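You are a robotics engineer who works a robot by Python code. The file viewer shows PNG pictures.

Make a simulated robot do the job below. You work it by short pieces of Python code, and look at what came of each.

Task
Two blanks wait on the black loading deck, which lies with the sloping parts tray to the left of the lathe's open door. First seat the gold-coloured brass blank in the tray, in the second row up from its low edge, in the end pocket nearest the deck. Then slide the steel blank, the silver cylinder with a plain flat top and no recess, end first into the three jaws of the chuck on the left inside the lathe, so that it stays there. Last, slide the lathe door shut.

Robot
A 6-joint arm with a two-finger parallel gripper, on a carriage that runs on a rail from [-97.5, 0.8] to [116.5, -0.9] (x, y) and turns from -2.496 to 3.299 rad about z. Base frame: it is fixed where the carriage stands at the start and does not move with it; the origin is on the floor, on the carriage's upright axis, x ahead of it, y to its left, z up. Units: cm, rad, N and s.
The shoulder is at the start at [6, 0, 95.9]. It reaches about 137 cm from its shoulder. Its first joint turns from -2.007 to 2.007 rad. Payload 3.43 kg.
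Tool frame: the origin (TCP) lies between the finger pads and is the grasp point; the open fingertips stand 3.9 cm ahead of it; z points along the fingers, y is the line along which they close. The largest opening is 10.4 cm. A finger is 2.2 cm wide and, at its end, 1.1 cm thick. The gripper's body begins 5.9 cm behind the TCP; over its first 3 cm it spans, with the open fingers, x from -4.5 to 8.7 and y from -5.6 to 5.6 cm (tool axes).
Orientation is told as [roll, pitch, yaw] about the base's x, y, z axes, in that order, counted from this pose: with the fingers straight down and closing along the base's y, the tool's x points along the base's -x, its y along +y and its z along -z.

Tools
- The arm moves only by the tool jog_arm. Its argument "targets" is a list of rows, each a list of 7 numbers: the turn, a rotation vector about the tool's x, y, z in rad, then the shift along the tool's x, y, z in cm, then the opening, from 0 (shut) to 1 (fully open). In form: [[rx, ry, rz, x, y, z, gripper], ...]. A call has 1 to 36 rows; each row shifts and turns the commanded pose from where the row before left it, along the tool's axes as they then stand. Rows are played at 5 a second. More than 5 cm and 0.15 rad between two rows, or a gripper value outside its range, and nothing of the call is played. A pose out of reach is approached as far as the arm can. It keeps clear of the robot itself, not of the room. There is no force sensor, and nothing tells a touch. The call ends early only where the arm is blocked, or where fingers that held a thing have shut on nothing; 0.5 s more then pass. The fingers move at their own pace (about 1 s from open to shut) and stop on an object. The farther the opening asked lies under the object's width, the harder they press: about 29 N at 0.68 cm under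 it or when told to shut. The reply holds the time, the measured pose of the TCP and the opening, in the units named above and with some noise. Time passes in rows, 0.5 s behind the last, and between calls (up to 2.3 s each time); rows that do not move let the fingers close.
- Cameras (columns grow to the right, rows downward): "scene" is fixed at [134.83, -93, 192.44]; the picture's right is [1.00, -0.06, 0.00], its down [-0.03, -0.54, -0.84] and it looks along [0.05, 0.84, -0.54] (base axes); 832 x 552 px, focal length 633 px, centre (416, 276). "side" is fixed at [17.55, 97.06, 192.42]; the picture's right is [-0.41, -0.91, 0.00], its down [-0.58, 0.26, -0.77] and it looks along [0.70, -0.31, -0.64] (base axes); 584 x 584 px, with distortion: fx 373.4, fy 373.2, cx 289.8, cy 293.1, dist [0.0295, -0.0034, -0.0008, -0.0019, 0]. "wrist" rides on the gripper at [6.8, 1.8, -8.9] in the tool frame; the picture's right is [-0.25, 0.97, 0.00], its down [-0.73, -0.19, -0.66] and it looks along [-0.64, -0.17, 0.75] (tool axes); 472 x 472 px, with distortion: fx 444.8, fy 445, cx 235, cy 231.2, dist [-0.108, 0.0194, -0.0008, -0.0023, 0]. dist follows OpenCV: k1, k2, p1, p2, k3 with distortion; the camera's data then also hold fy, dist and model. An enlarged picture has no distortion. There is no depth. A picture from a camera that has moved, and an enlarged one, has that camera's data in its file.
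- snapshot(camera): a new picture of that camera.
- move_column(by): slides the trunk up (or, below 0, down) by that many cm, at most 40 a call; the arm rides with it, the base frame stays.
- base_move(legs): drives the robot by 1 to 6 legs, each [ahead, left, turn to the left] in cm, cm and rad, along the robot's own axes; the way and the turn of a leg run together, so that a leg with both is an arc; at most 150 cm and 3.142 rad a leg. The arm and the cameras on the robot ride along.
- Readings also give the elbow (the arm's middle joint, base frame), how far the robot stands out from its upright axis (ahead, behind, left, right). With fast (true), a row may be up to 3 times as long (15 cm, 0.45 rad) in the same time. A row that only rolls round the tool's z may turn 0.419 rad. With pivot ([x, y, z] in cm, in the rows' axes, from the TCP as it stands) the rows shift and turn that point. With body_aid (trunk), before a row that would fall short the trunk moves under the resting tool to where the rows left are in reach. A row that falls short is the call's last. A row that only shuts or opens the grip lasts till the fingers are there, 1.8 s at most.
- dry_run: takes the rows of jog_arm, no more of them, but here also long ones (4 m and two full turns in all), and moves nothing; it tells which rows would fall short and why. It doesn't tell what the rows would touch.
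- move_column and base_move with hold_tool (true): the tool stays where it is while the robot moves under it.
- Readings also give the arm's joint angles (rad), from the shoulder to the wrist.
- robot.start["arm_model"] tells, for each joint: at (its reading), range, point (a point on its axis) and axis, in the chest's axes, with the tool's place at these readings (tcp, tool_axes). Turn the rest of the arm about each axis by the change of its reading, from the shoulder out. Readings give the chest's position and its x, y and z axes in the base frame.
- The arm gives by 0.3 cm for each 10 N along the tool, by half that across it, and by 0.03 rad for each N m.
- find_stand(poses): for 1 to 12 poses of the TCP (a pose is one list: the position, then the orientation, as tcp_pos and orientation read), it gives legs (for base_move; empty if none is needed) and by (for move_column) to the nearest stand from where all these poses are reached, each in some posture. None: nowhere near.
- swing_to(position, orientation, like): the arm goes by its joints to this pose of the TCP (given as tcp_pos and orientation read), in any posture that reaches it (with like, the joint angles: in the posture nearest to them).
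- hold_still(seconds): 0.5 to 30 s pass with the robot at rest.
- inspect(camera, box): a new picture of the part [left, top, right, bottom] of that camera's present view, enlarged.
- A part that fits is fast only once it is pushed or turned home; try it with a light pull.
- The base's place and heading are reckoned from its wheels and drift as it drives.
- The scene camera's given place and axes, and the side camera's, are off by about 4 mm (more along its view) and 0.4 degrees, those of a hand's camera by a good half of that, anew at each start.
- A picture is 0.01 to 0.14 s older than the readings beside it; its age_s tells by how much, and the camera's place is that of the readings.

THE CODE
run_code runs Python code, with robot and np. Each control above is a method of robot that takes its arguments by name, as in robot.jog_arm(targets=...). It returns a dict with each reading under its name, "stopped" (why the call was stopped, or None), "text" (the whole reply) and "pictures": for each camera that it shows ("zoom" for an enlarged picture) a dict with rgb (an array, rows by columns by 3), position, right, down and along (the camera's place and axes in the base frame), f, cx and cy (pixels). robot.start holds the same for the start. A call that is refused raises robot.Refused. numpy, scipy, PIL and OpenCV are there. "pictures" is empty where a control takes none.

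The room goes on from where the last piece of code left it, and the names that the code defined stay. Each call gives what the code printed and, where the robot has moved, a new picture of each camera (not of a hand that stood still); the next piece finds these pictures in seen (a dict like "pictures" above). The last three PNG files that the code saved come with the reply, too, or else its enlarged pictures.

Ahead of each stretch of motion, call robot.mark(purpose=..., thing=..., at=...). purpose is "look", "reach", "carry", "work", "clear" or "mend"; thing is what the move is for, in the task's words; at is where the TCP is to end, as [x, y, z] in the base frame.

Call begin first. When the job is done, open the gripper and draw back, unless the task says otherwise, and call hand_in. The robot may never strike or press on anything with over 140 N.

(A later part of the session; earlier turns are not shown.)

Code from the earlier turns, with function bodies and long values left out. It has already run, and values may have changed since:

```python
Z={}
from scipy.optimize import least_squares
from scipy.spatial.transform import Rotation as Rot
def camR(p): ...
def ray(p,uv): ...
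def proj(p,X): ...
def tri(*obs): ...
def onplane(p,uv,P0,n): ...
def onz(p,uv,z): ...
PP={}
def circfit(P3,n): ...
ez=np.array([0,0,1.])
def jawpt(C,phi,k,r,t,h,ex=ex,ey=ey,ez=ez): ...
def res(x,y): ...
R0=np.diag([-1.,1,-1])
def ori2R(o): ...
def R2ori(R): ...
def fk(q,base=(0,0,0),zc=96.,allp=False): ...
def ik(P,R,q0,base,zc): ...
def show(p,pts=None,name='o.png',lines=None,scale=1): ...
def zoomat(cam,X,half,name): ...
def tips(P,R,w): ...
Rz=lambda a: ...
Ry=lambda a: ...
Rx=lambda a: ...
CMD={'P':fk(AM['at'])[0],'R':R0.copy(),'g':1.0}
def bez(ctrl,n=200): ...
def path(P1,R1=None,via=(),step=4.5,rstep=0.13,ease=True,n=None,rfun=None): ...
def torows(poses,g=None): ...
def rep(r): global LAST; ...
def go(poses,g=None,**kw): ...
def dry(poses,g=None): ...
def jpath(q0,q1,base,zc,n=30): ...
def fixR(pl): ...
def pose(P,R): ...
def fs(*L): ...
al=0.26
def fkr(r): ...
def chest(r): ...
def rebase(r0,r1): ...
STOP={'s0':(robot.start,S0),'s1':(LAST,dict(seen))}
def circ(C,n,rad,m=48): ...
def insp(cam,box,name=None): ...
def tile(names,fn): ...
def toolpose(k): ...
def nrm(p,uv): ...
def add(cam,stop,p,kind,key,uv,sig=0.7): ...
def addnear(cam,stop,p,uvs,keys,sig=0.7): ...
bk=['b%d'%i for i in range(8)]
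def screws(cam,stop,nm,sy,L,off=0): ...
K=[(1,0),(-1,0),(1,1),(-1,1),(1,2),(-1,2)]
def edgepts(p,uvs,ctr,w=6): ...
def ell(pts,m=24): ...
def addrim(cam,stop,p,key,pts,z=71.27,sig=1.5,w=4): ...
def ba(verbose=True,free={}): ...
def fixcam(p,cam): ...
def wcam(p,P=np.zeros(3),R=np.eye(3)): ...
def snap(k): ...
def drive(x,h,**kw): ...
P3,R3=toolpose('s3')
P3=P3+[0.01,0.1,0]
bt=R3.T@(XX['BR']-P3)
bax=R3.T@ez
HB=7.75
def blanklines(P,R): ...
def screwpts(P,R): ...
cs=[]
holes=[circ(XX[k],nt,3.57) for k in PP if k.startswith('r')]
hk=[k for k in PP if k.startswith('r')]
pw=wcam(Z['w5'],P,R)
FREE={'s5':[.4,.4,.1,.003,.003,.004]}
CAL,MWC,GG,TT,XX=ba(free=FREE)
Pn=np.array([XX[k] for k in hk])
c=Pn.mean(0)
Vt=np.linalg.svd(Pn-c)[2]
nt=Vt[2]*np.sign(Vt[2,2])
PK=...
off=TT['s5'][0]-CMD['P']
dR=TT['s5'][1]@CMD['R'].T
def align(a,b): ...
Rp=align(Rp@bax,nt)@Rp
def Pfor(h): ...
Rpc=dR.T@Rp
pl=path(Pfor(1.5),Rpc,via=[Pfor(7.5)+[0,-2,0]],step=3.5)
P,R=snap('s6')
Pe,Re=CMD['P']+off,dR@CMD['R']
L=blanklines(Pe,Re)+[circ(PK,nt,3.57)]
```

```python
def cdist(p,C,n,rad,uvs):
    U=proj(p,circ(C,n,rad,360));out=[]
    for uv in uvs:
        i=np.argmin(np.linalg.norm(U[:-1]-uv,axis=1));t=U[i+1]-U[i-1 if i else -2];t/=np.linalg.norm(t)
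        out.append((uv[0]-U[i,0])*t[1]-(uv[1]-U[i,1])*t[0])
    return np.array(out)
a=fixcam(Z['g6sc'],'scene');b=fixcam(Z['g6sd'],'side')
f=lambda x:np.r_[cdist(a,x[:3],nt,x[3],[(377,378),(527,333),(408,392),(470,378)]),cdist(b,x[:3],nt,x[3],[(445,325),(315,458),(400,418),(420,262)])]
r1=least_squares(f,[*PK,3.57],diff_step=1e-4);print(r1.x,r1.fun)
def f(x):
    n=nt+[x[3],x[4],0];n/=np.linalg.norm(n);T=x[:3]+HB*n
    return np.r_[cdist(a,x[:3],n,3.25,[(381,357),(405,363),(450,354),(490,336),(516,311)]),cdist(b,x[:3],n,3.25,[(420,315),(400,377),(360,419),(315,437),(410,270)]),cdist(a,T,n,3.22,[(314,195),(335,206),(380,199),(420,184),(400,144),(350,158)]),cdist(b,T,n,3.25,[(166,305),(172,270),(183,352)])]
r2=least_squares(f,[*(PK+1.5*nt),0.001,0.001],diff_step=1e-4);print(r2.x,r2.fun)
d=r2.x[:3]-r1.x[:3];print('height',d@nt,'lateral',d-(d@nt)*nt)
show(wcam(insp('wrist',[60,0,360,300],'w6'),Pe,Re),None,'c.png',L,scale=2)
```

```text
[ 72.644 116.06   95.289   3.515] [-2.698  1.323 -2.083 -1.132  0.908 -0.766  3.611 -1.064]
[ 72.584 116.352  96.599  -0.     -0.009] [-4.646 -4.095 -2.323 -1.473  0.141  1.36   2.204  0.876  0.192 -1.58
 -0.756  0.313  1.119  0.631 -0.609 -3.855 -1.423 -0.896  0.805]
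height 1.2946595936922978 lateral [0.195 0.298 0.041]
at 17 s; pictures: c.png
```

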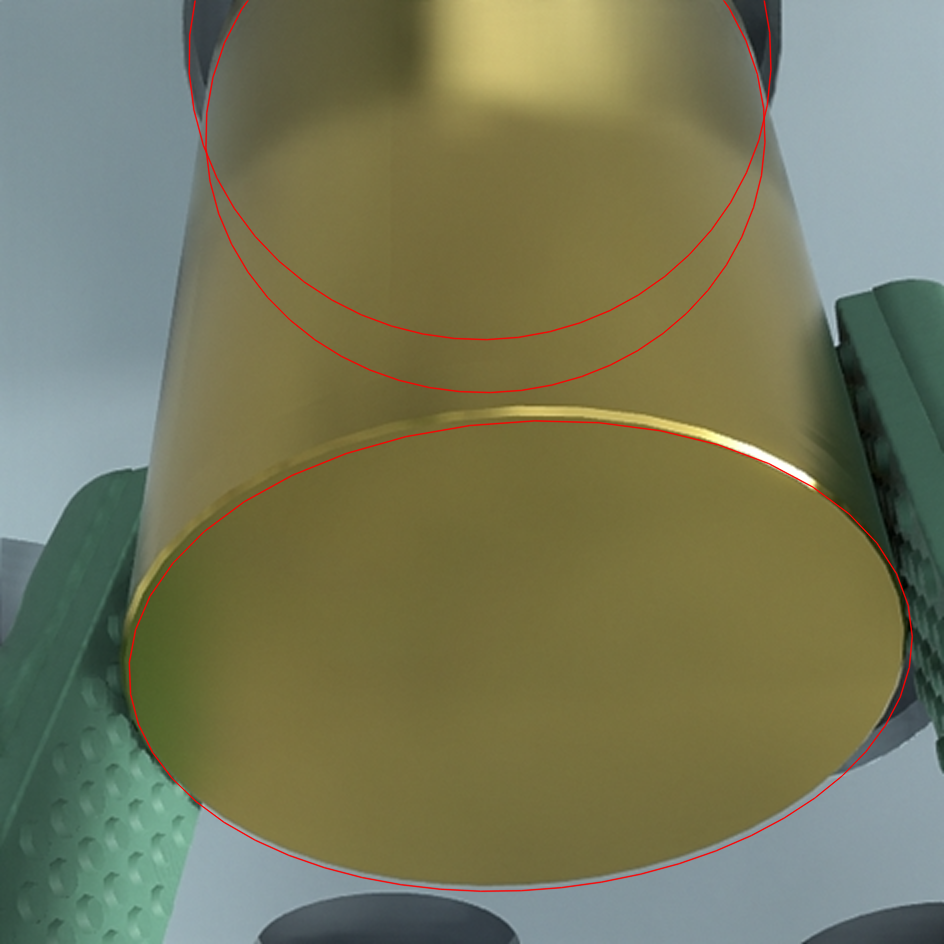

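```python
P0=CMD['P']-np.array([0.15,0.28,0.03])
pl=[(P0-h*nt,CMD['R']) for h in [0.4,0.9,1.5,2.3,3.1,3.7,4.1]]
robot.mark(purpose='carry',thing='brass blank',at=[float(v) for v in pl[-1][0]])
r=go(pl)
P,R=snap('s7');print(P-CMD['P'])
zoomat('scene',PK+4*nt,36,'g7sc');zoomat('side',PK+6*nt,42,'g7sd');tile(['g7sc','g7sd'],'a.png')
insp('wrist',[60,0,360,300],'w7');tile(['w6','w7'],'b.png')
```

```text
stopped None
time: 18.1
tcp_pos: [71.11, 115.14, 100.2]
orientation: [-0.202, -0.282, 1.474]
grip_width: 6.5
joint angles: [-0.215, 1.002, 0.0, 0.859, -0.216, 0.995, 0.047]
elbow: [58.45, 64.9, 129.36]
joints allow a turn about the tool's z of: [2.967, -2.967]
trunk travel left (down, up): [-57.4, 41.6]
robot x, y, heading: [45.83, -0.23, 1.184]
stands out: [119.4, 73.9, 159.8, 91.8]
chest position: [46.01, -0.36, 95.9]
chest axes: [[0.3757, 0.9268, -0.0007], [-0.9268, 0.3757, -0.0001], [0.0002, 0.0007, 1.0]]
meas-cmd [-0.215 -0.002  0.192] [-0.003  0.005  0.002]
[-0.199  0.063  0.264]
at 18 s; pictures: scene, wrist, side, a.png, b.png
```

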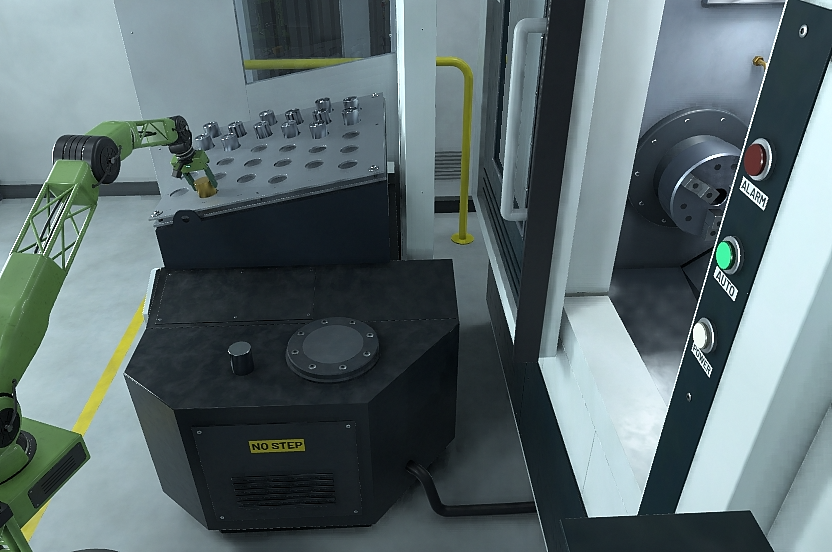

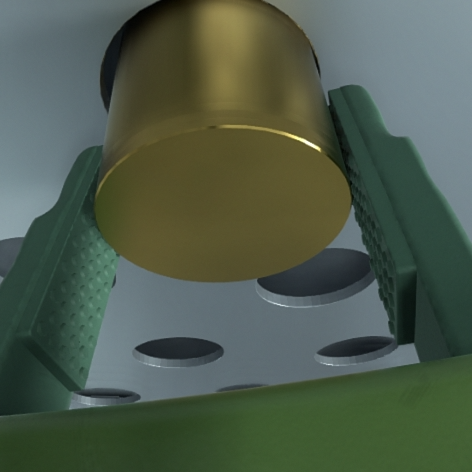

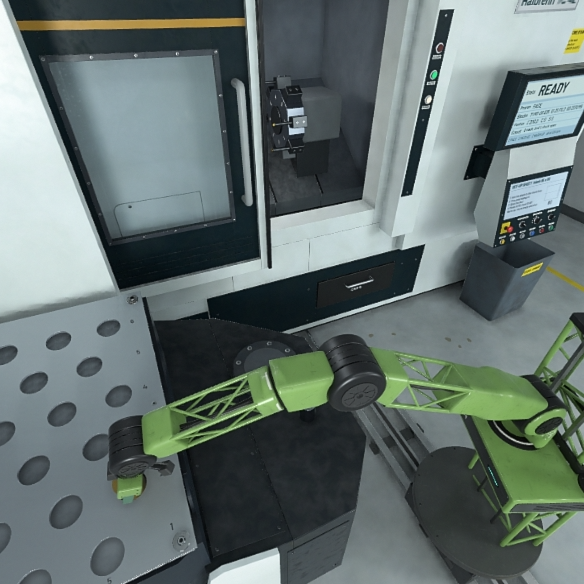

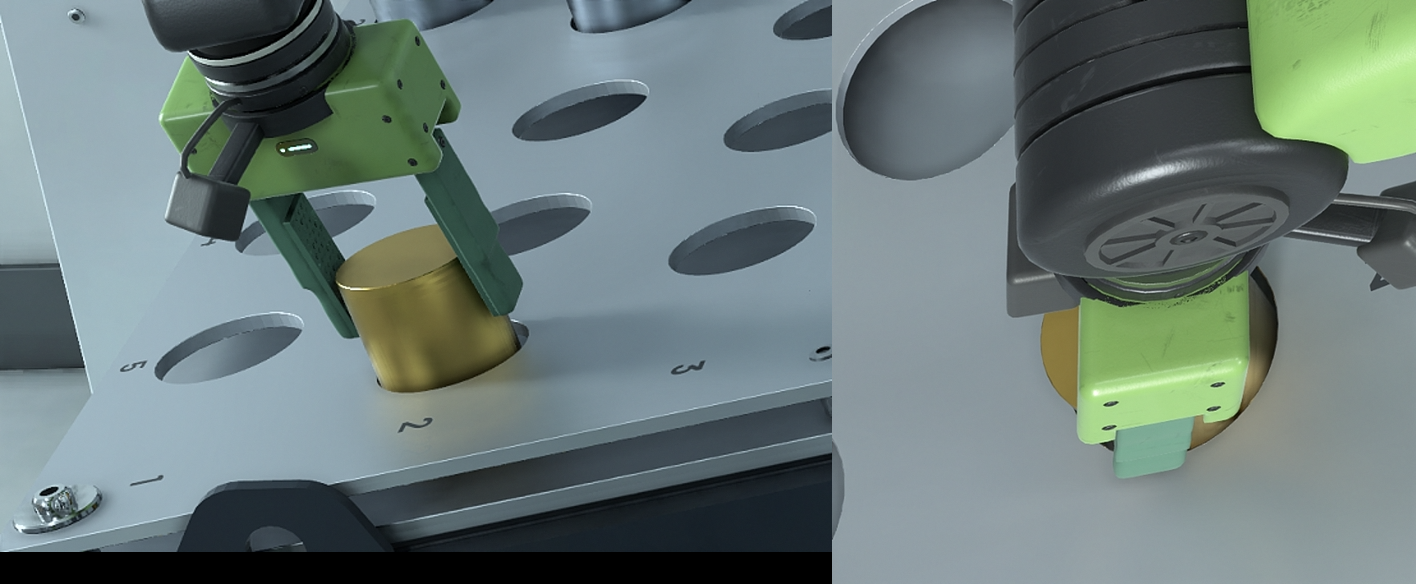

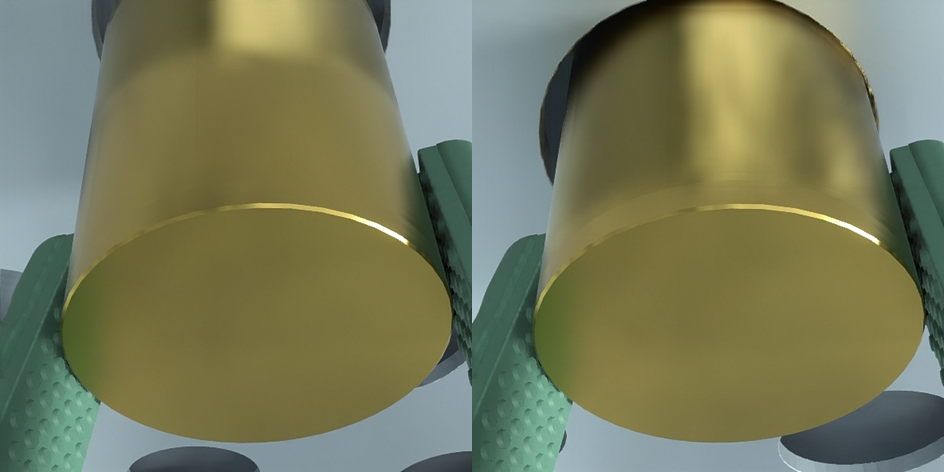

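```python
STn=np.array([90.03,57.45,71.5]);offs=np.array([0.15,0.35,0.08])
Rs=Rz(1.1)@R0;Ps=STn+[0,0,0.75]-offs
pl=path(Ps+[0,0,7.5],Rs,via=[CMD['P']+16*nt+[0,-3,0],np.array([80,80,108.]),Ps+[0,0,24]])
q=LAST['joint angles'];base=(46.01,-0.35,1.1857)
for p,r_ in pl[::3]+[pl[-1],(Ps,Rs)]:
    q,e=ik(p,r_,q,base,95.9);print(p,q,e)
dry(pl+[(Ps,Rs)],1.0)
```

```text
[ 71.084 114.771 101.367] [-0.215  0.991  0.     0.86  -0.218  1.009  0.054] 0.0
[ 72.083 106.051 107.711] [-0.185  0.818  0.     1.102 -0.188  0.98   0.072] 0.0
[ 75.792  93.788 107.504] [-0.111  0.665  0.     1.429 -0.155  0.85   0.06 ] 0.0
[ 79.963  82.047 104.33 ] [-0.014  0.575  0.     1.69  -0.117  0.722  0.011] 0.0
[84.159 71.095 99.062] [ 0.102  0.542  0.     1.902 -0.076  0.59  -0.069] 0.0
[87.956 61.683 91.226] [ 0.222  0.584  0.     2.063 -0.038  0.438 -0.16 ] 0.0
[89.852 57.166 81.098] [ 0.289  0.711  0.     2.134 -0.006  0.291 -0.205] 0.0
[89.88 57.1  79.67] [ 0.291  0.732  0.     2.135 -0.     0.275 -0.205] 0.0
[89.88 57.1  72.17] [ 0.291  0.844  0.     2.138 -0.     0.159 -0.205] 0.0
21 every row is in reach
at 18 s; pictures: scene, wrist, side
```

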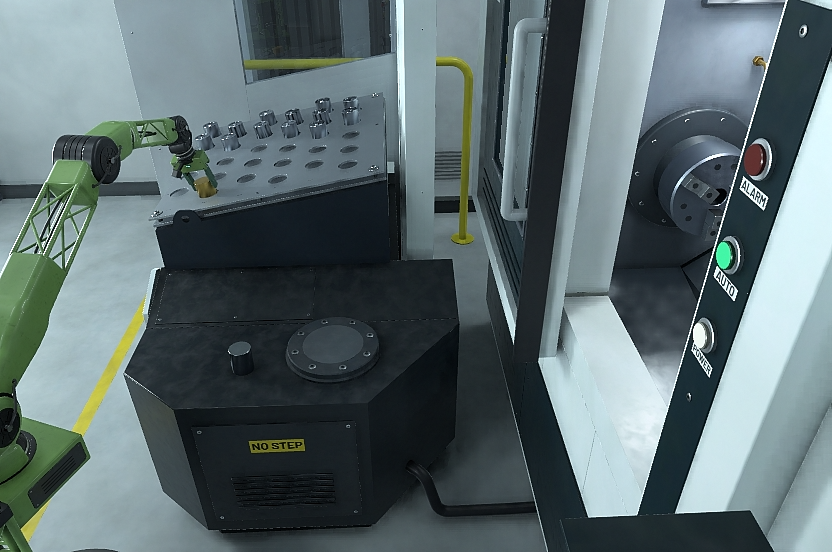

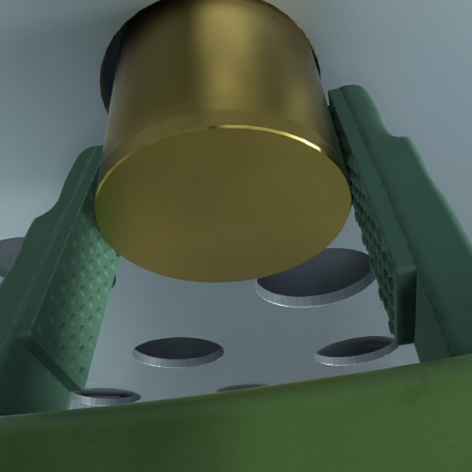

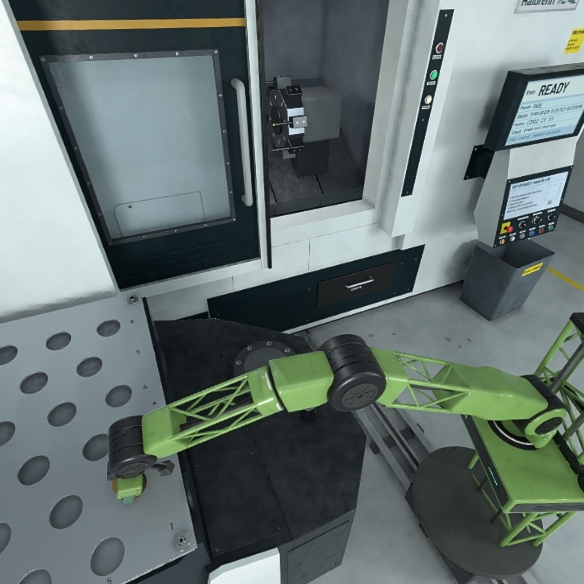

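```python
robot.mark(purpose='clear',thing='brass blank',at=[float(v) for v in CMD['P']])
r=go([(CMD['P'],CMD['R'])],0.9)
robot.mark(purpose='reach',thing='steel blank',at=[float(v) for v in Ps])
r=go(pl,0.9)
P,R=snap('s8');print(P-CMD['P'])
zoomat('scene',P-[0,0,1],46,'g8sc');zoomat('side',P-[0,0,1],40,'g8sd');tile(['g8sc','g8sd'],'a.png')
zoomat('scene',PK+4*nt,36,'k8sc');zoomat('side',PK+4*nt,42,'k8sd');tile(['k8sc','k8sd'],'b.png')
insp('wrist',[90,0,350,260],'w8');show(Z['w8'],None,'c.png',scale=2)
```

```text
stopped None
time: 19.7
tcp_pos: [71.18, 115.29, 99.92]
orientation: [-0.203, -0.288, 1.474]
grip_width: 9.34
joint angles: [-0.215, 1.004, 0.0, 0.862, -0.218, 0.984, 0.051]
elbow: [58.65, 64.72, 129.04]
joints allow a turn about the tool's z of: [2.967, -2.967]
trunk travel left (down, up): [-57.4, 41.6]
robot x, y, heading: [45.83, -0.23, 1.184]
stands out: [120.0, 73.9, 159.8, 91.8]
chest position: [46.11, -0.36, 96.02]
chest axes: [[0.3758, 0.9267, -0.0001], [-0.9267, 0.3758, 0.0], [0.0, 0.0001, 1.0]]
meas-cmd [-0.145  0.148 -0.088] [0.003 0.004 0.002]
stopped None
time: 24.1
tcp_pos: [90.03, 57.04, 79.45]
orientation: [0.003, 0.0, 1.098]
grip_width: 9.34
joint angles: [0.293, 0.735, 0.0, 2.133, 0.01, 0.274, -0.218]
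elbow: [79.44, 43.73, 144.16]
joints allow a turn about the tool's z of: [3.142, -2.793]
trunk travel left (down, up): [-57.4, 41.6]
robot x, y, heading: [45.83, -0.23, 1.184]
stands out: [76.4, 73.9, 159.8, 91.8]
chest position: [46.11, -0.37, 96.02]
chest axes: [[0.3758, 0.9267, 0.0001], [-0.9267, 0.3758, 0.0], [0.0, -0.0001, 1.0]]
meas-cmd [ 0.15 -0.06 -0.22] [ 0.001  0.003 -0.002]
[ 0.185 -0.02  -0.111]
at 24 s; pictures: scene, wrist, side, a.png, b.png, c.png
```

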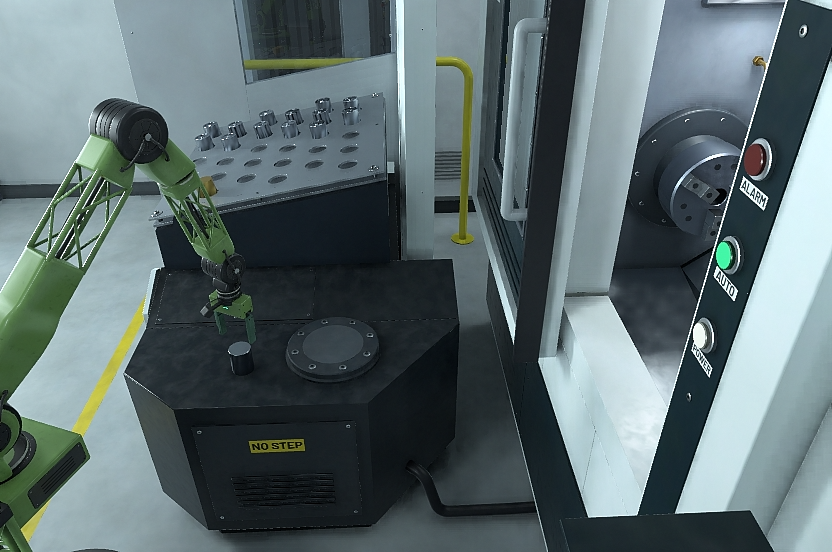

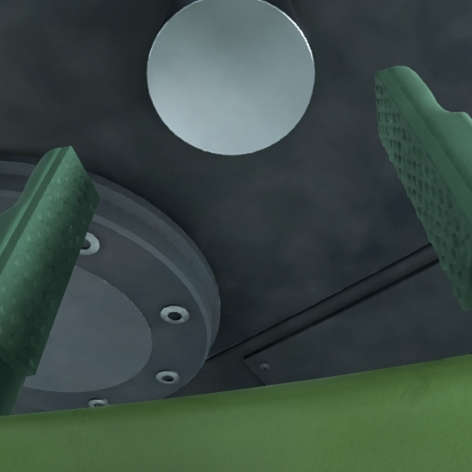

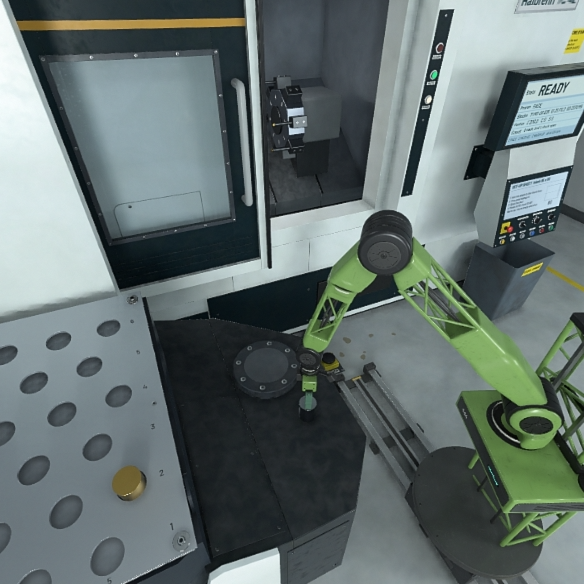

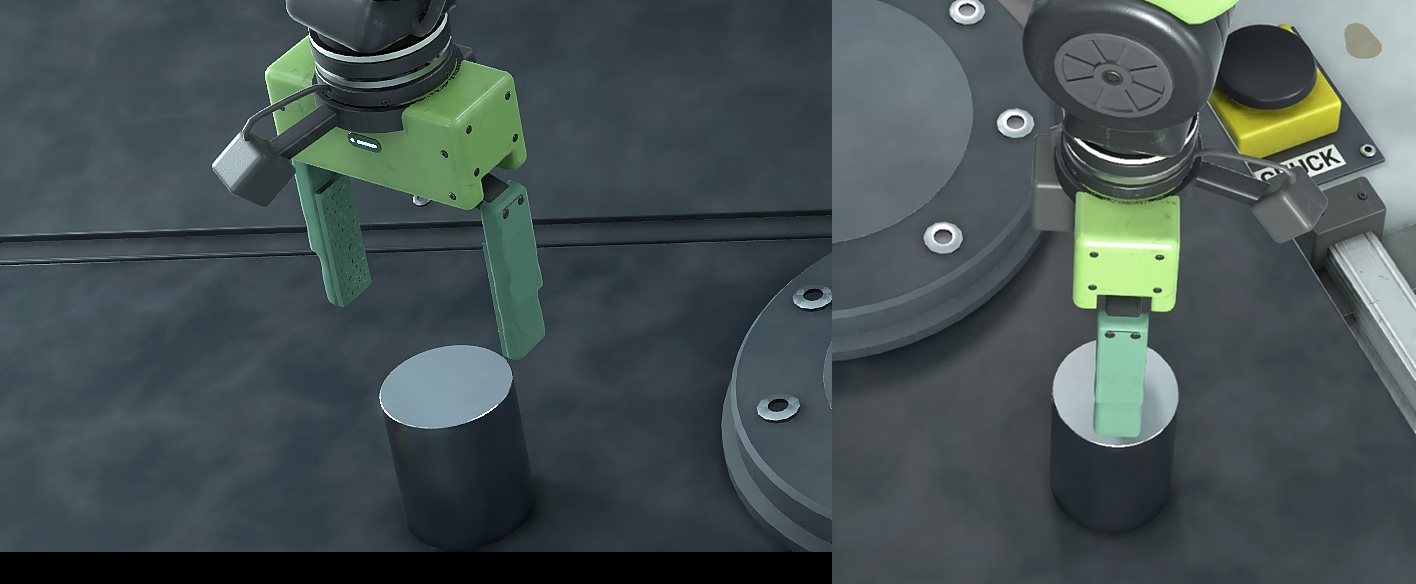

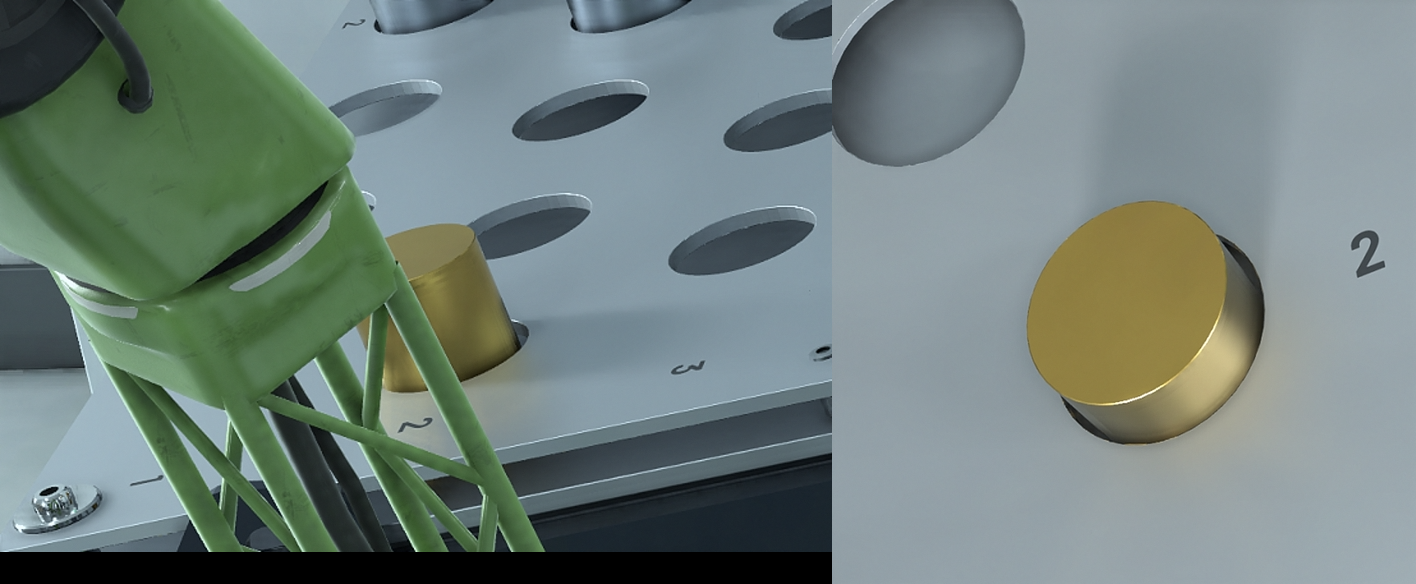

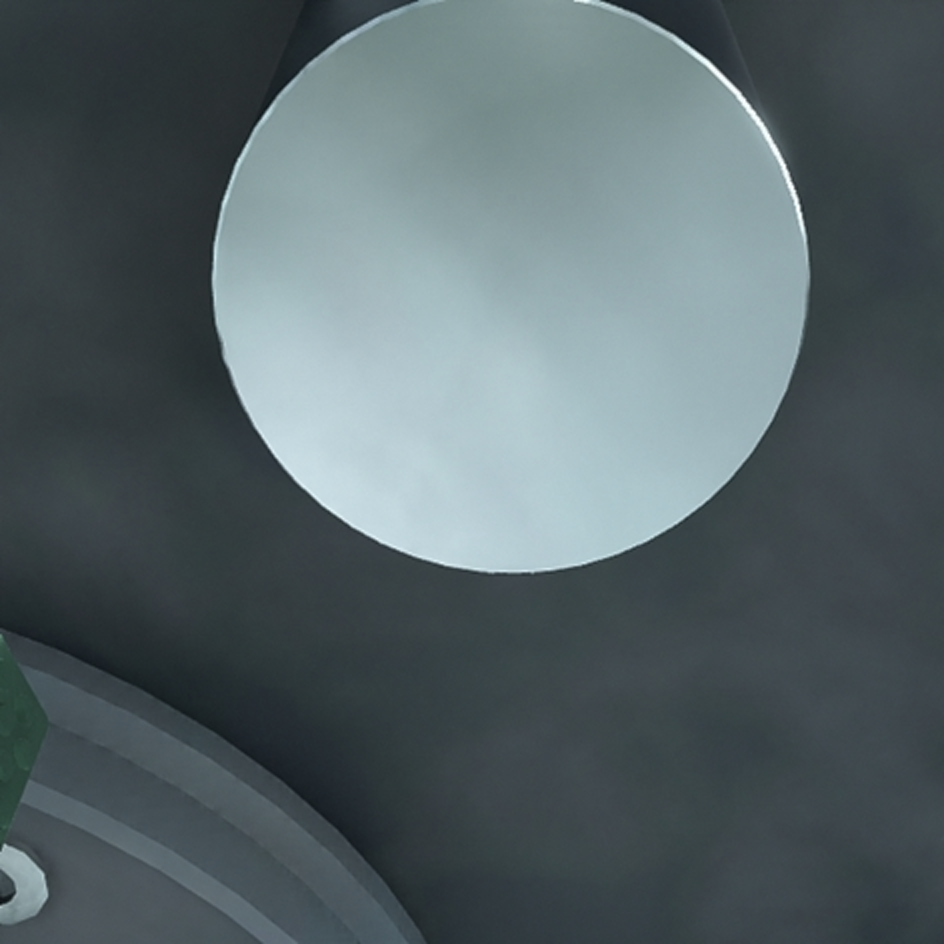

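```python
screws('scene','s8','g8sc',-1,zip(K,[(469,129),(507.5,95.5),(477,172),(515.5,137.5)]))
screws('side','s8','g8sd',1,zip(K,[(1159.5,257.5),(1094,254.5),(1157.5,290.5),(1092.5,287.5)]),832)
pw=wcam(Z['w8'],P,R)
c,rr,_=circfit(np.array([onz(pw,np.array(q)/2,71.5) for q in [(212,275),(809,275),(512,572),(340,38),(690,45)]]),ez);print(c,rr)
for e in edgepts(Z['w8'],proj(pw,circ(c,ez,rr,16)),None,4): add('wrist','s8',Z['w8'],'rim','ST',e,2)
W8=STOP['s8'][1]['wrist']
addnear('wrist','s8',W8,[(175,316),(167.5,379)],bk,0.7)
import inspect as _i, functools
_ls=least_squares
def least_squares(f,x0,**kw):
    if kw.get('x_scale')=='jac':
        kw2=dict(kw);kw2.pop('loss');kw2.pop('f_scale');kw2.pop('max_nfev')
        x=np.array(x0,float)
        for it in range(5):
            r0=f(x);J=np.stack([(f(x+1e-6*e)-r0)/1e-6 for e in np.eye(len(x))],1)
            w=np.ones(len(r0)) if it<2 else (1+(r0/2)**2)**-.25
            x=x-np.linalg.lstsq(J*w[:,None],r0*w,rcond=None)[0]
        class O:pass
        o=O();o.x=x;o.fun=f(x);o.jac=J;return o
    return _ls(f,x0,**kw)
FREE={'s5':[.4,.4,.1,.003,.003,.004],'s8':[.4,.4,.06,.001,.001,.003],'s1':[.15,.15,.06,.002,.002,.003],'s2':[.15,.15,.05,.001,.001,.002]}
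CAL,MWC,GG,TT,XX=ba(free=FREE)
print(XX['ST'],TT['s8'][0],TT['s8'][0]-CMD['P'],Rot.from_matrix(TT['s8'][1]@CMD['R'].T).as_rotvec())
a=fixcam(Z['k8sc'],'scene');b=fixcam(Z['k8sd'],'side')
def f(x):
    n=nt+[x[3],x[4],0]
    return np.r_[cdist(a,x[:3],n,3.25,[(475,235),(445,223),(400,231),(420,275),(460,255)]),cdist(b,x[:3],n,3.25,[(195,320),(320,200),(395,280),(272,405),(360,360),(230,240)])]
r2=_ls(f,[*(PK+5*nt),.01,.01],diff_step=1e-4);print(r2.x,r2.fun,(r2.x[:3]-XX['r2'])@nt)
```

```text
[89.824 57.108 71.5  ] 3.252131235412316
['b6', 'b5']
rms 0.2840547489317616
scene [0.033 0.306 0.084] [ 3.496  2.549 -4.663] sd [0.145 0.136 0.172] [0.758 1.109 1.246]
side [ 0.181 -0.09   0.054] [-0.665 -0.78   1.623] sd [0.175 0.157 0.169] [1.065 1.153 1.045]
wrist [-0.127  0.283  0.24 ] [ 0.935 -0.557 -0.8  ] sd [0.026 0.028 0.084] [1.39  1.428 1.401]
g [  1.502   5.589 -10.434  -7.99    0.598   6.582  -4.881   1.087   5.298
   3.889   3.25 ]
s0 [-0.005 -0.004 -0.007] [ 0.049  0.133 -0.052]
s1 [ 0.054 -0.009  0.008] [-1.799 -1.082  0.597]
s2 [-0.048 -0.001 -0.021] [ 0.155  0.033 -0.393]
s5 [0.11  0.072 0.023] [0.882 0.933 0.233]
s8 [0.006 0.066 0.021] [-0.084 -0.033  1.291]
[89.843 57.206 71.615] [90.071 57.146 79.58 ] [ 0.191  0.046 -0.09 ] [0.001 0.003 0.002]
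[ 71.233 115.596 100.405   0.004   0.006] [-0.191  0.477 -0.499  0.52  -0.492  0.571  0.319 -0.667 -0.782  0.28
 -1.314] 5.211705317983893
at 24 s; pictures: none, as the robot has not moved
```

```python
HB=7.8
off=TT['s8'][0]-CMD['P'];dR=TT['s8'][1]@CMD['R'].T
Ps=XX['ST']+[0,0,0.70]-off
Rs2=Rot.from_rotvec([-0.001,-0.002,0]).as_matrix()@Rs
robot.mark(purpose='reach',thing='steel blank',at=[float(v) for v in Ps])
pl=path(Ps,Rs2,step=3.5)
r=go(pl+[pl[-1]],list(np.linspace(0.9,0.8,len(pl)))+[0.0])
P,R=snap('s9');print(P,P-XX['ST'],R)
zoomat('scene',P-[0,0,0],46,'g9sc');zoomat('side',P-[0,0,0],40,'g9sd');tile(['g9sc','g9sd'],'a.png')
insp('wrist',[70,0,370,300],'w9')
show(wcam(Z['w9'],P+[0.006,0.066,0.02],R),None,'c.png',[circ(XX['ST'],ez,3.25),circ(XX['ST']-HB*ez,ez,3.25)],scale=2)
```

```text
stopped None
time: 26.4
tcp_pos: [89.69, 57.26, 72.46]
orientation: [-0.001, 0.001, 1.104]
grip_width: 6.46
joint angles: [0.286, 0.841, 0.0, 2.138, -0.007, 0.166, -0.197]
elbow: [82.23, 47.74, 138.32]
joints allow a turn about the tool's z of: [3.142, -2.793]
trunk travel left (down, up): [-57.4, 41.6]
robot x, y, heading: [45.83, -0.23, 1.184]
stands out: [76.1, 73.9, 159.8, 91.8]
chest position: [46.11, -0.37, 96.02]
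chest axes: [[0.3757, 0.9267, 0.0], [-0.9267, 0.3757, 0.0], [0.0, 0.0, 1.0]]
meas-cmd [0.038 0.1   0.054] [-0.     0.002  0.004]
[89.735 57.272 72.489] [-0.108  0.066  0.874] [[-0.45  -0.893  0.   ]
 [-0.893  0.45  -0.003]
 [ 0.002 -0.001 -1.   ]]
at 26 s; pictures: scene, wrist, side, a.png, c.png
```

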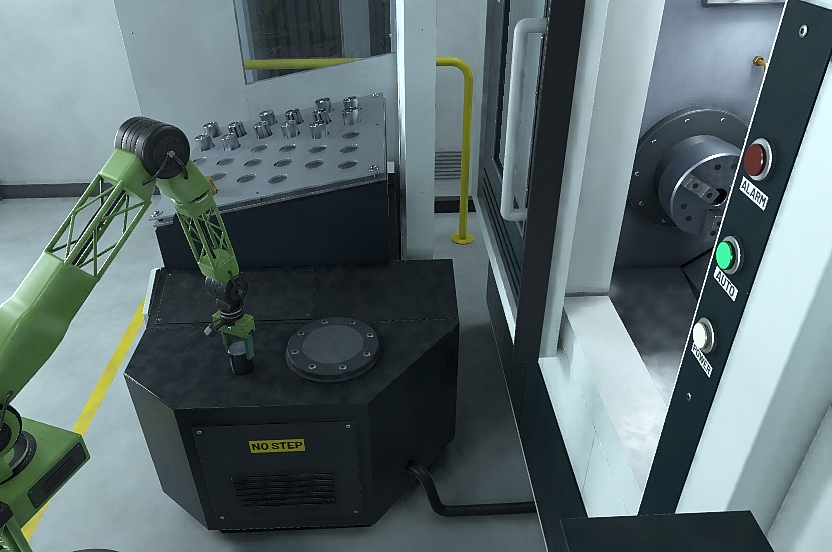

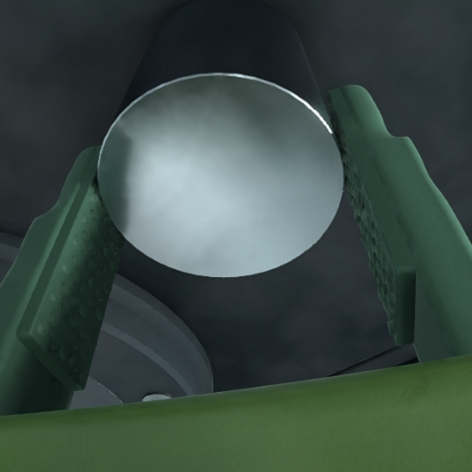

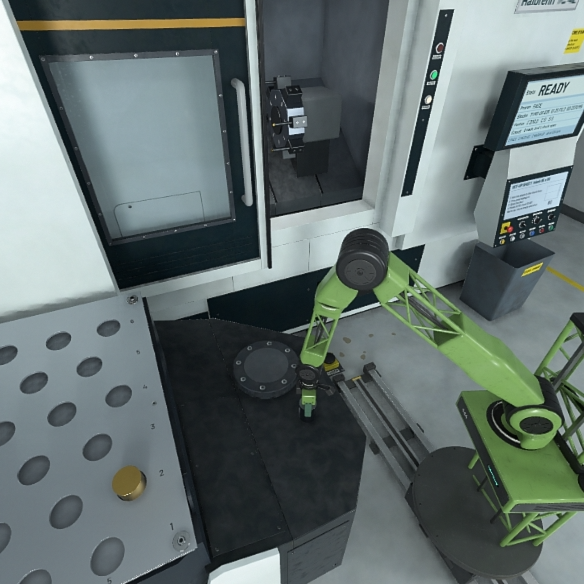

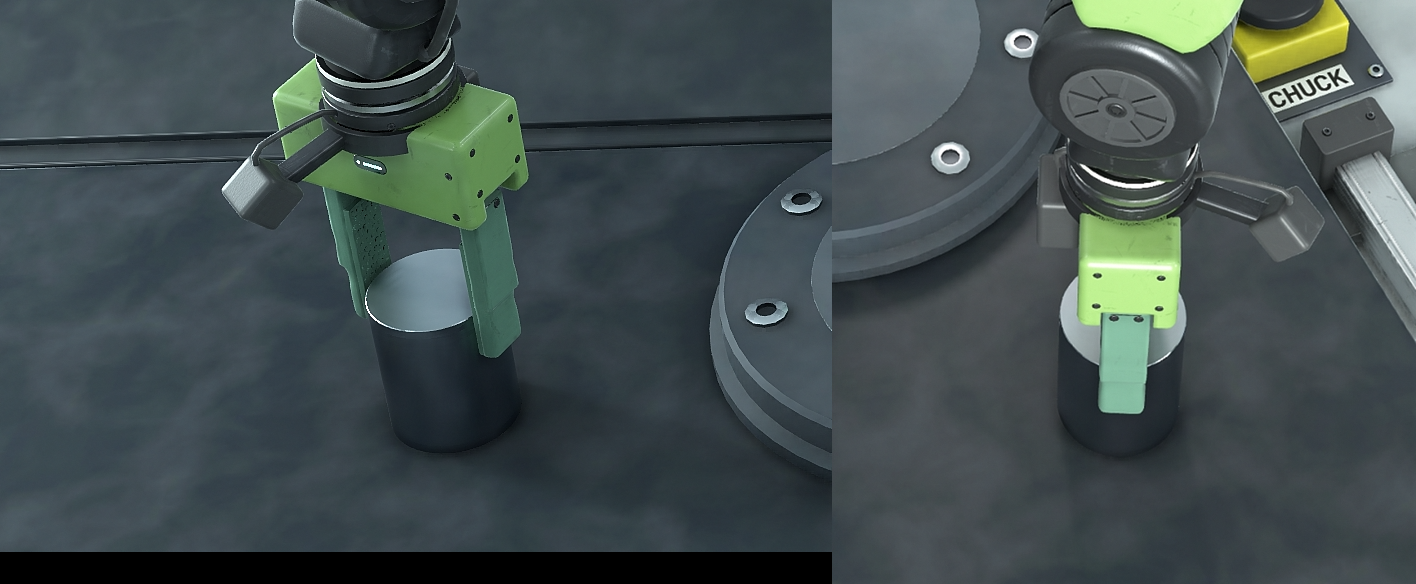

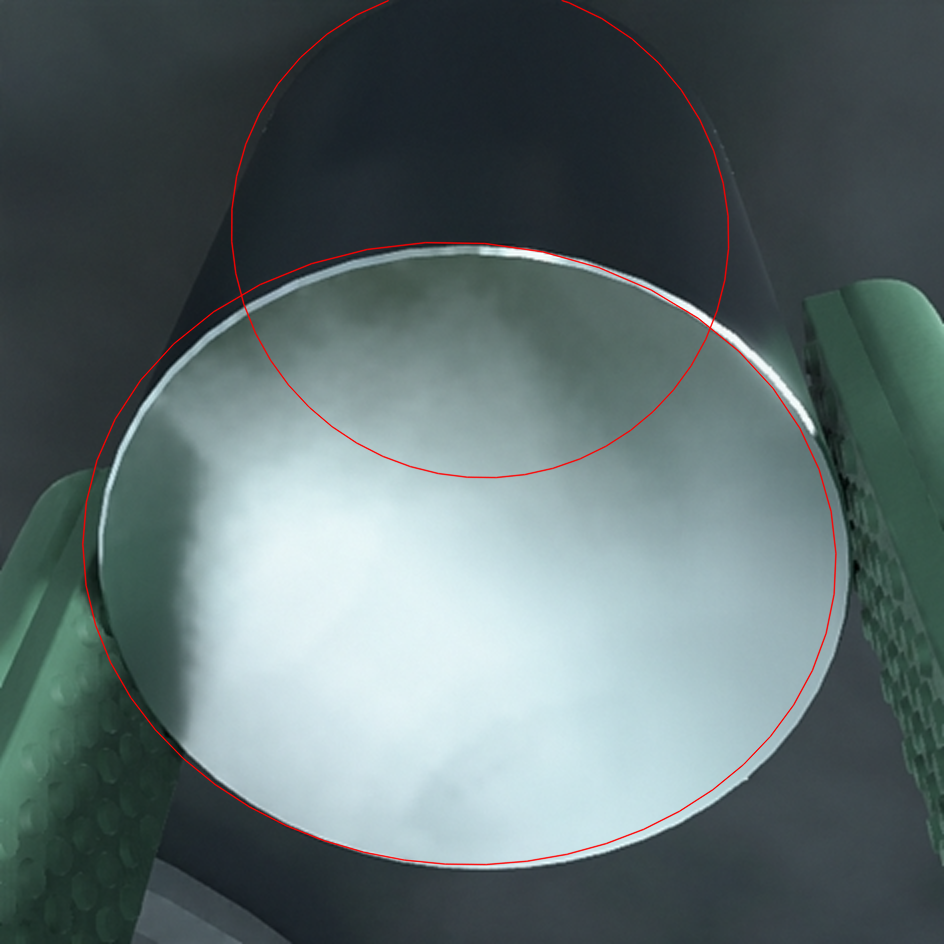

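```python
insp('side',[384,384,584,584],'sd_rob');insp('scene',[0,380,258,552],'sc_rob')
a=fixcam(Z['sd_rob'],'side')
c,A=chest(LAST)
L=[circ(np.array([c[0],c[1],z]),ez,r_) for z,r_ in[(15,25),(15,38.6)]]
show(a,None,'a.png',L,scale=2);show(Z['sc_rob'],None,'b.png')
```

```text
at 26 s; pictures: a.png, b.png
```

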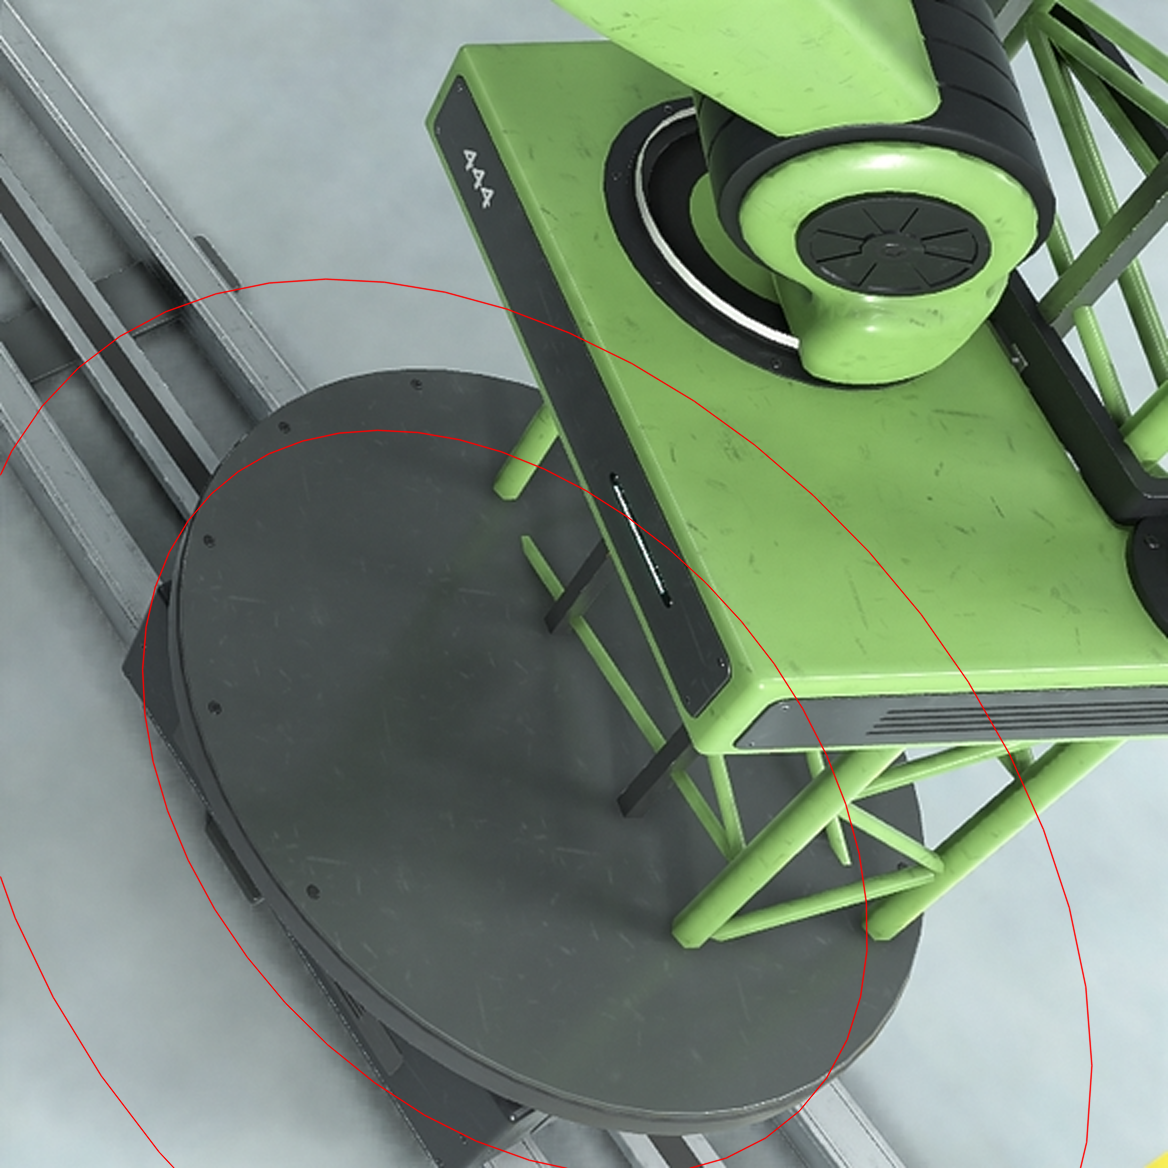

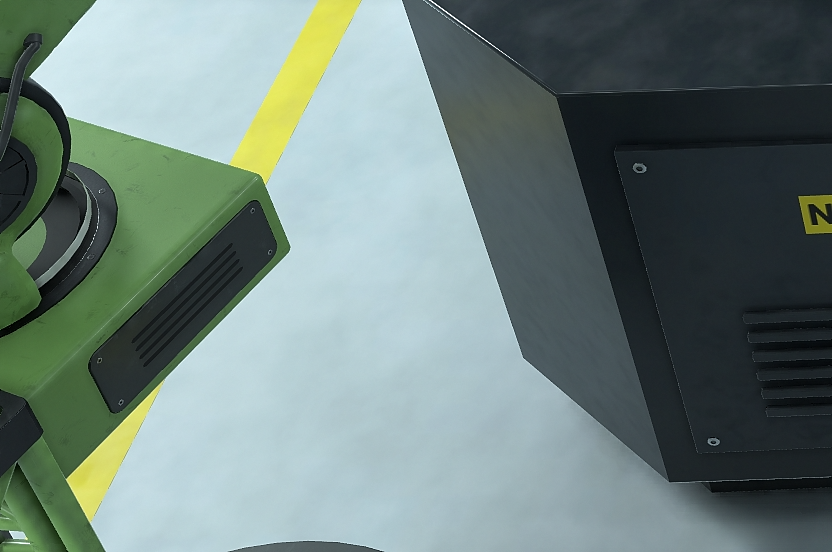

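```python
c,A=chest(LAST);hd=np.arctan2(A[1,0],A[0,0]);base=(c[0],c[1],hd)
az=np.radians(55)
Rl=Rz(hd+az-np.pi/2)@Rx(np.pi/2)@R0
Pl=np.array([c[0],c[1],0])+A@np.array([70.5,7.0,121.5])
Ra=CMD['R'].copy();E0=Rot.from_matrix(Ra@(Rz(1.1)@R0).T).as_rotvec()
def rf(k):
    u=np.clip((k-0.08)/0.92,0,1);u=np.where(u<.25,u*u/.5,u-.125)/.875
    return Rot.from_rotvec(E0*(1-k)).as_matrix()@Rz(1.1+(hd+az-np.pi/2-1.1)*u)@Rx(np.pi/2*u)@R0
pl=path(Pl,Rl,via=[CMD['P']+[0,0,25]],n=22,rfun=rf)
q=LAST['joint angles']
for p,r_ in pl:
    q,e=ik(p,r_,q,base,96);print(p,q,e)
print(np.max([np.linalg.norm(w[:3]) for w in torows(pl)]));dry(pl)
for nm in ['sc_ch3']:
    Z['ch3c']=fixcam(Z[nm],'scene')
_z=Z['sc_ch3'];Z['sc_ch3']=Z['ch3c']
for y in [46,48,50,52]:
    r=_ls(res,[228,115,0,3.3,1.7,4,7,12,2.5,5,9,2.6],args=(y,));print(y,r.x,np.sqrt(np.mean(r.fun**2)))
Z['sc_ch3']=_z
print(XX['r6']-XX['r2'],XX['r6b']-XX['r2b'],XX['r5']-XX['r1'])
```

```text
[89.644 57.164 73.357] [ 0.285  0.827  0.     2.143 -0.013  0.172 -0.187] 0.0
[89.575 57.194 75.257] [ 0.284  0.798  0.     2.143 -0.011  0.2   -0.188] 0.0
[89.346 57.296 78.098] [ 0.281  0.755  0.     2.142 -0.002  0.244 -0.193] 0.0
[88.965 57.465 80.92 ] [ 0.281  0.714  0.     2.138  0.064  0.294 -0.25 ] 0.0
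[88.438 57.698 83.713] [ 0.286  0.674  0.     2.131  0.17   0.352 -0.339] 0.0
[87.77  57.995 86.47 ] [ 0.295  0.637  0.     2.121  0.296  0.419 -0.441] 0.0
[86.968 58.35  89.184] [ 0.308  0.604  0.     2.112  0.433  0.497 -0.543] 0.0
[86.041 58.761 91.85 ] [ 0.324  0.574  0.     2.105  0.565  0.58  -0.632] 0.0
[84.996 59.224 94.463] [ 0.338  0.547  0.     2.101  0.679  0.66  -0.696] 0.0
[83.842 59.736 97.021] [ 0.348  0.521  0.     2.101  0.783  0.737 -0.745] 0.0
[82.588 60.291 99.523] [ 0.356  0.498  0.     2.105  0.882  0.808 -0.785] 0.0
[ 81.243  60.888 101.966] [ 0.361  0.476  0.     2.113  0.98   0.875 -0.819] 0.0
[ 79.813  61.521 104.352] [ 0.362  0.455  0.     2.126  1.077  0.938 -0.85 ] 0.0
[ 78.307  62.189 106.68 ] [ 0.36   0.435  0.     2.142  1.176  0.997 -0.88 ] 0.0
[ 76.73   62.888 108.952] [ 0.353  0.417  0.     2.161  1.277  1.053 -0.91 ] 0.0
[ 75.09   63.615 111.17 ] [ 0.341  0.399  0.     2.184  1.38   1.107 -0.94 ] 0.0
[ 73.392  64.368 113.335] [ 0.325  0.383  0.     2.208  1.486  1.16  -0.971] 0.0
[ 71.64   65.144 115.448] [ 0.303  0.368  0.     2.233  1.595  1.213 -1.004] 0.0
[ 69.84   65.942 117.512] [ 0.275  0.355  0.     2.258  1.706  1.266 -1.037] 0.0
[ 67.996  66.759 119.529] [ 0.241  0.344  0.     2.283  1.82   1.321 -1.071] 0.0
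[ 66.743  67.314 120.848] [ 0.214  0.338  0.     2.298  1.897  1.359 -1.094] 0.0
[ 66.111  67.595 121.5  ] [ 0.2    0.336  0.     2.305  1.936  1.378 -1.106] 0.0
0.10297586260812379
22 every row is in reach
46 [217.64  122.728  -0.001   3.261   1.55    3.986   6.805  11.048   2.398
   5.222   8.9     2.6  ] 0.6704921357614216
48 [218.834 121.721  -0.001   3.308   1.573   4.043   6.903  11.208   2.433
   5.297   9.028   2.6  ] 0.6704921350583253
50 [220.027 120.715  -0.001   3.355   1.595   4.101   7.001  11.367   2.468
   5.372   9.156   2.6  ] 0.6704921350756221
52 [221.221 119.708  -0.001   3.402   1.617   4.158   7.099  11.526   2.502
   5.448   9.285   2.6  ] 0.6704921353221597
[49.957 -0.387  9.748] [49.885 -0.407  9.735] [49.946 -0.361  9.808]
at 26 s; pictures: scene, wrist, side
```

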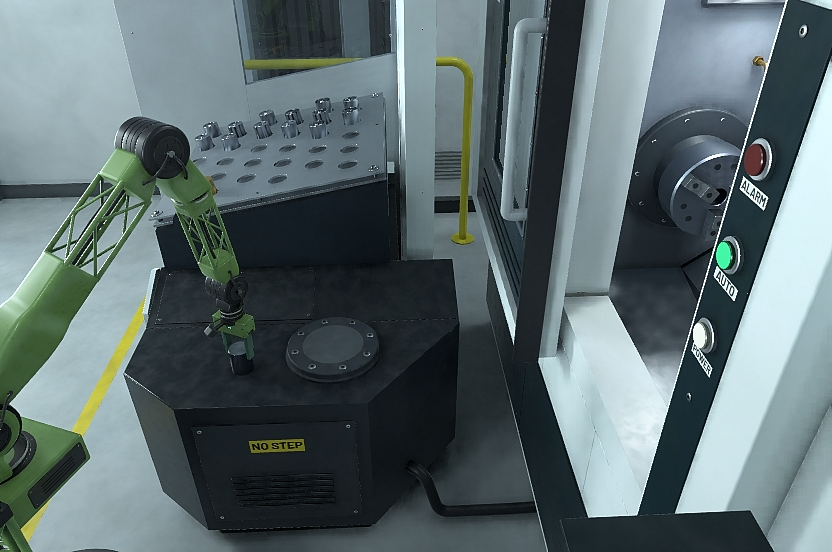

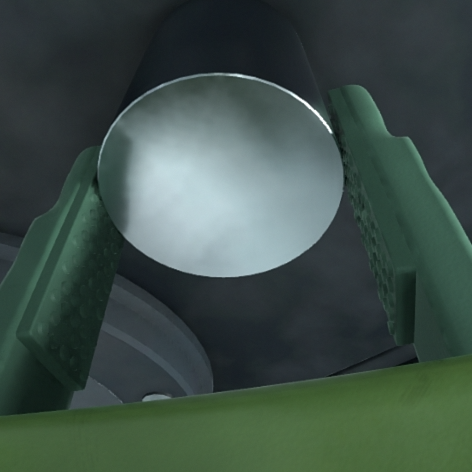

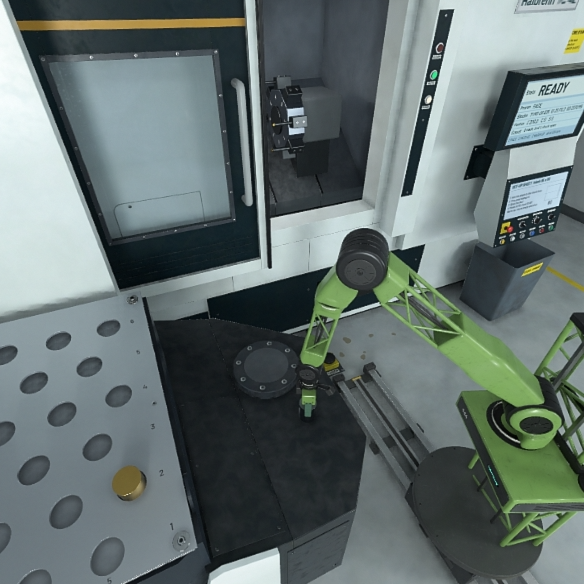

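```python
Pl[2]=121.2
pl=path(Pl,Rl,via=[CMD['P']+[-1,0.5,13]],n=22,rfun=rf)
q=LAST['joint angles'];qs=[]
for p,r_ in pl:
    q,e=ik(p,r_,q,base,96);qs.append(q)
print(np.array(qs)[:,0]);dry(pl)
robot.mark(purpose='carry',thing='steel blank',at=[219.0,39.6,121.4])
r=go(pl)
P,R=snap('s10');print(P-CMD['P'],Rot.from_matrix(R@CMD['R'].T).as_rotvec())
insp('wrist',[70,0,370,300],'w10');tile(['w9','w10'],'c.png')
bt=np.array([0,0,0.87]);bax=np.array([0,0,-1.])
show(fixcam(zoomat('scene',P,46,'g10sc'),'scene'),screwpts(P,R),'a.png',blanklines(P,R))
show(fixcam(zoomat('side',P,55,'g10sd'),'side'),screwpts(P,R),'b.png',blanklines(P,R),scale=2)
```

```text
[0.284 0.279 0.269 0.262 0.259 0.262 0.271 0.284 0.295 0.304 0.311 0.316
 0.319 0.319 0.315 0.307 0.296 0.279 0.258 0.232 0.211 0.2  ]
22 every row is in reach
stopped None
time: 31.3
tcp_pos: [66.53, 67.8, 120.95]
orientation: [1.535, 0.004, 0.58]
grip_width: 6.46
joint angles: [0.206, 0.335, 0.0, 2.293, 1.908, 1.347, -1.082]
elbow: [63.25, 27.55, 159.62]
joints allow a turn about the tool's z of: [4.014, -1.92]
trunk travel left (down, up): [-57.4, 41.6]
robot x, y, heading: [45.83, -0.23, 1.184]
stands out: [73.7, 73.9, 159.8, 91.8]
chest position: [46.13, -0.31, 96.01]
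chest axes: [[0.3758, 0.9267, -0.0006], [-0.9267, 0.3758, -0.0001], [0.0001, 0.0006, 1.0]]
meas-cmd [ 0.419  0.205 -0.25 ] [-0.032 -0.016  0.005]
[ 0.416  0.232 -0.12 ] [-0.032 -0.014  0.005]
at 31 s; pictures: scene, wrist, side, c.png, a.png, b.png
```

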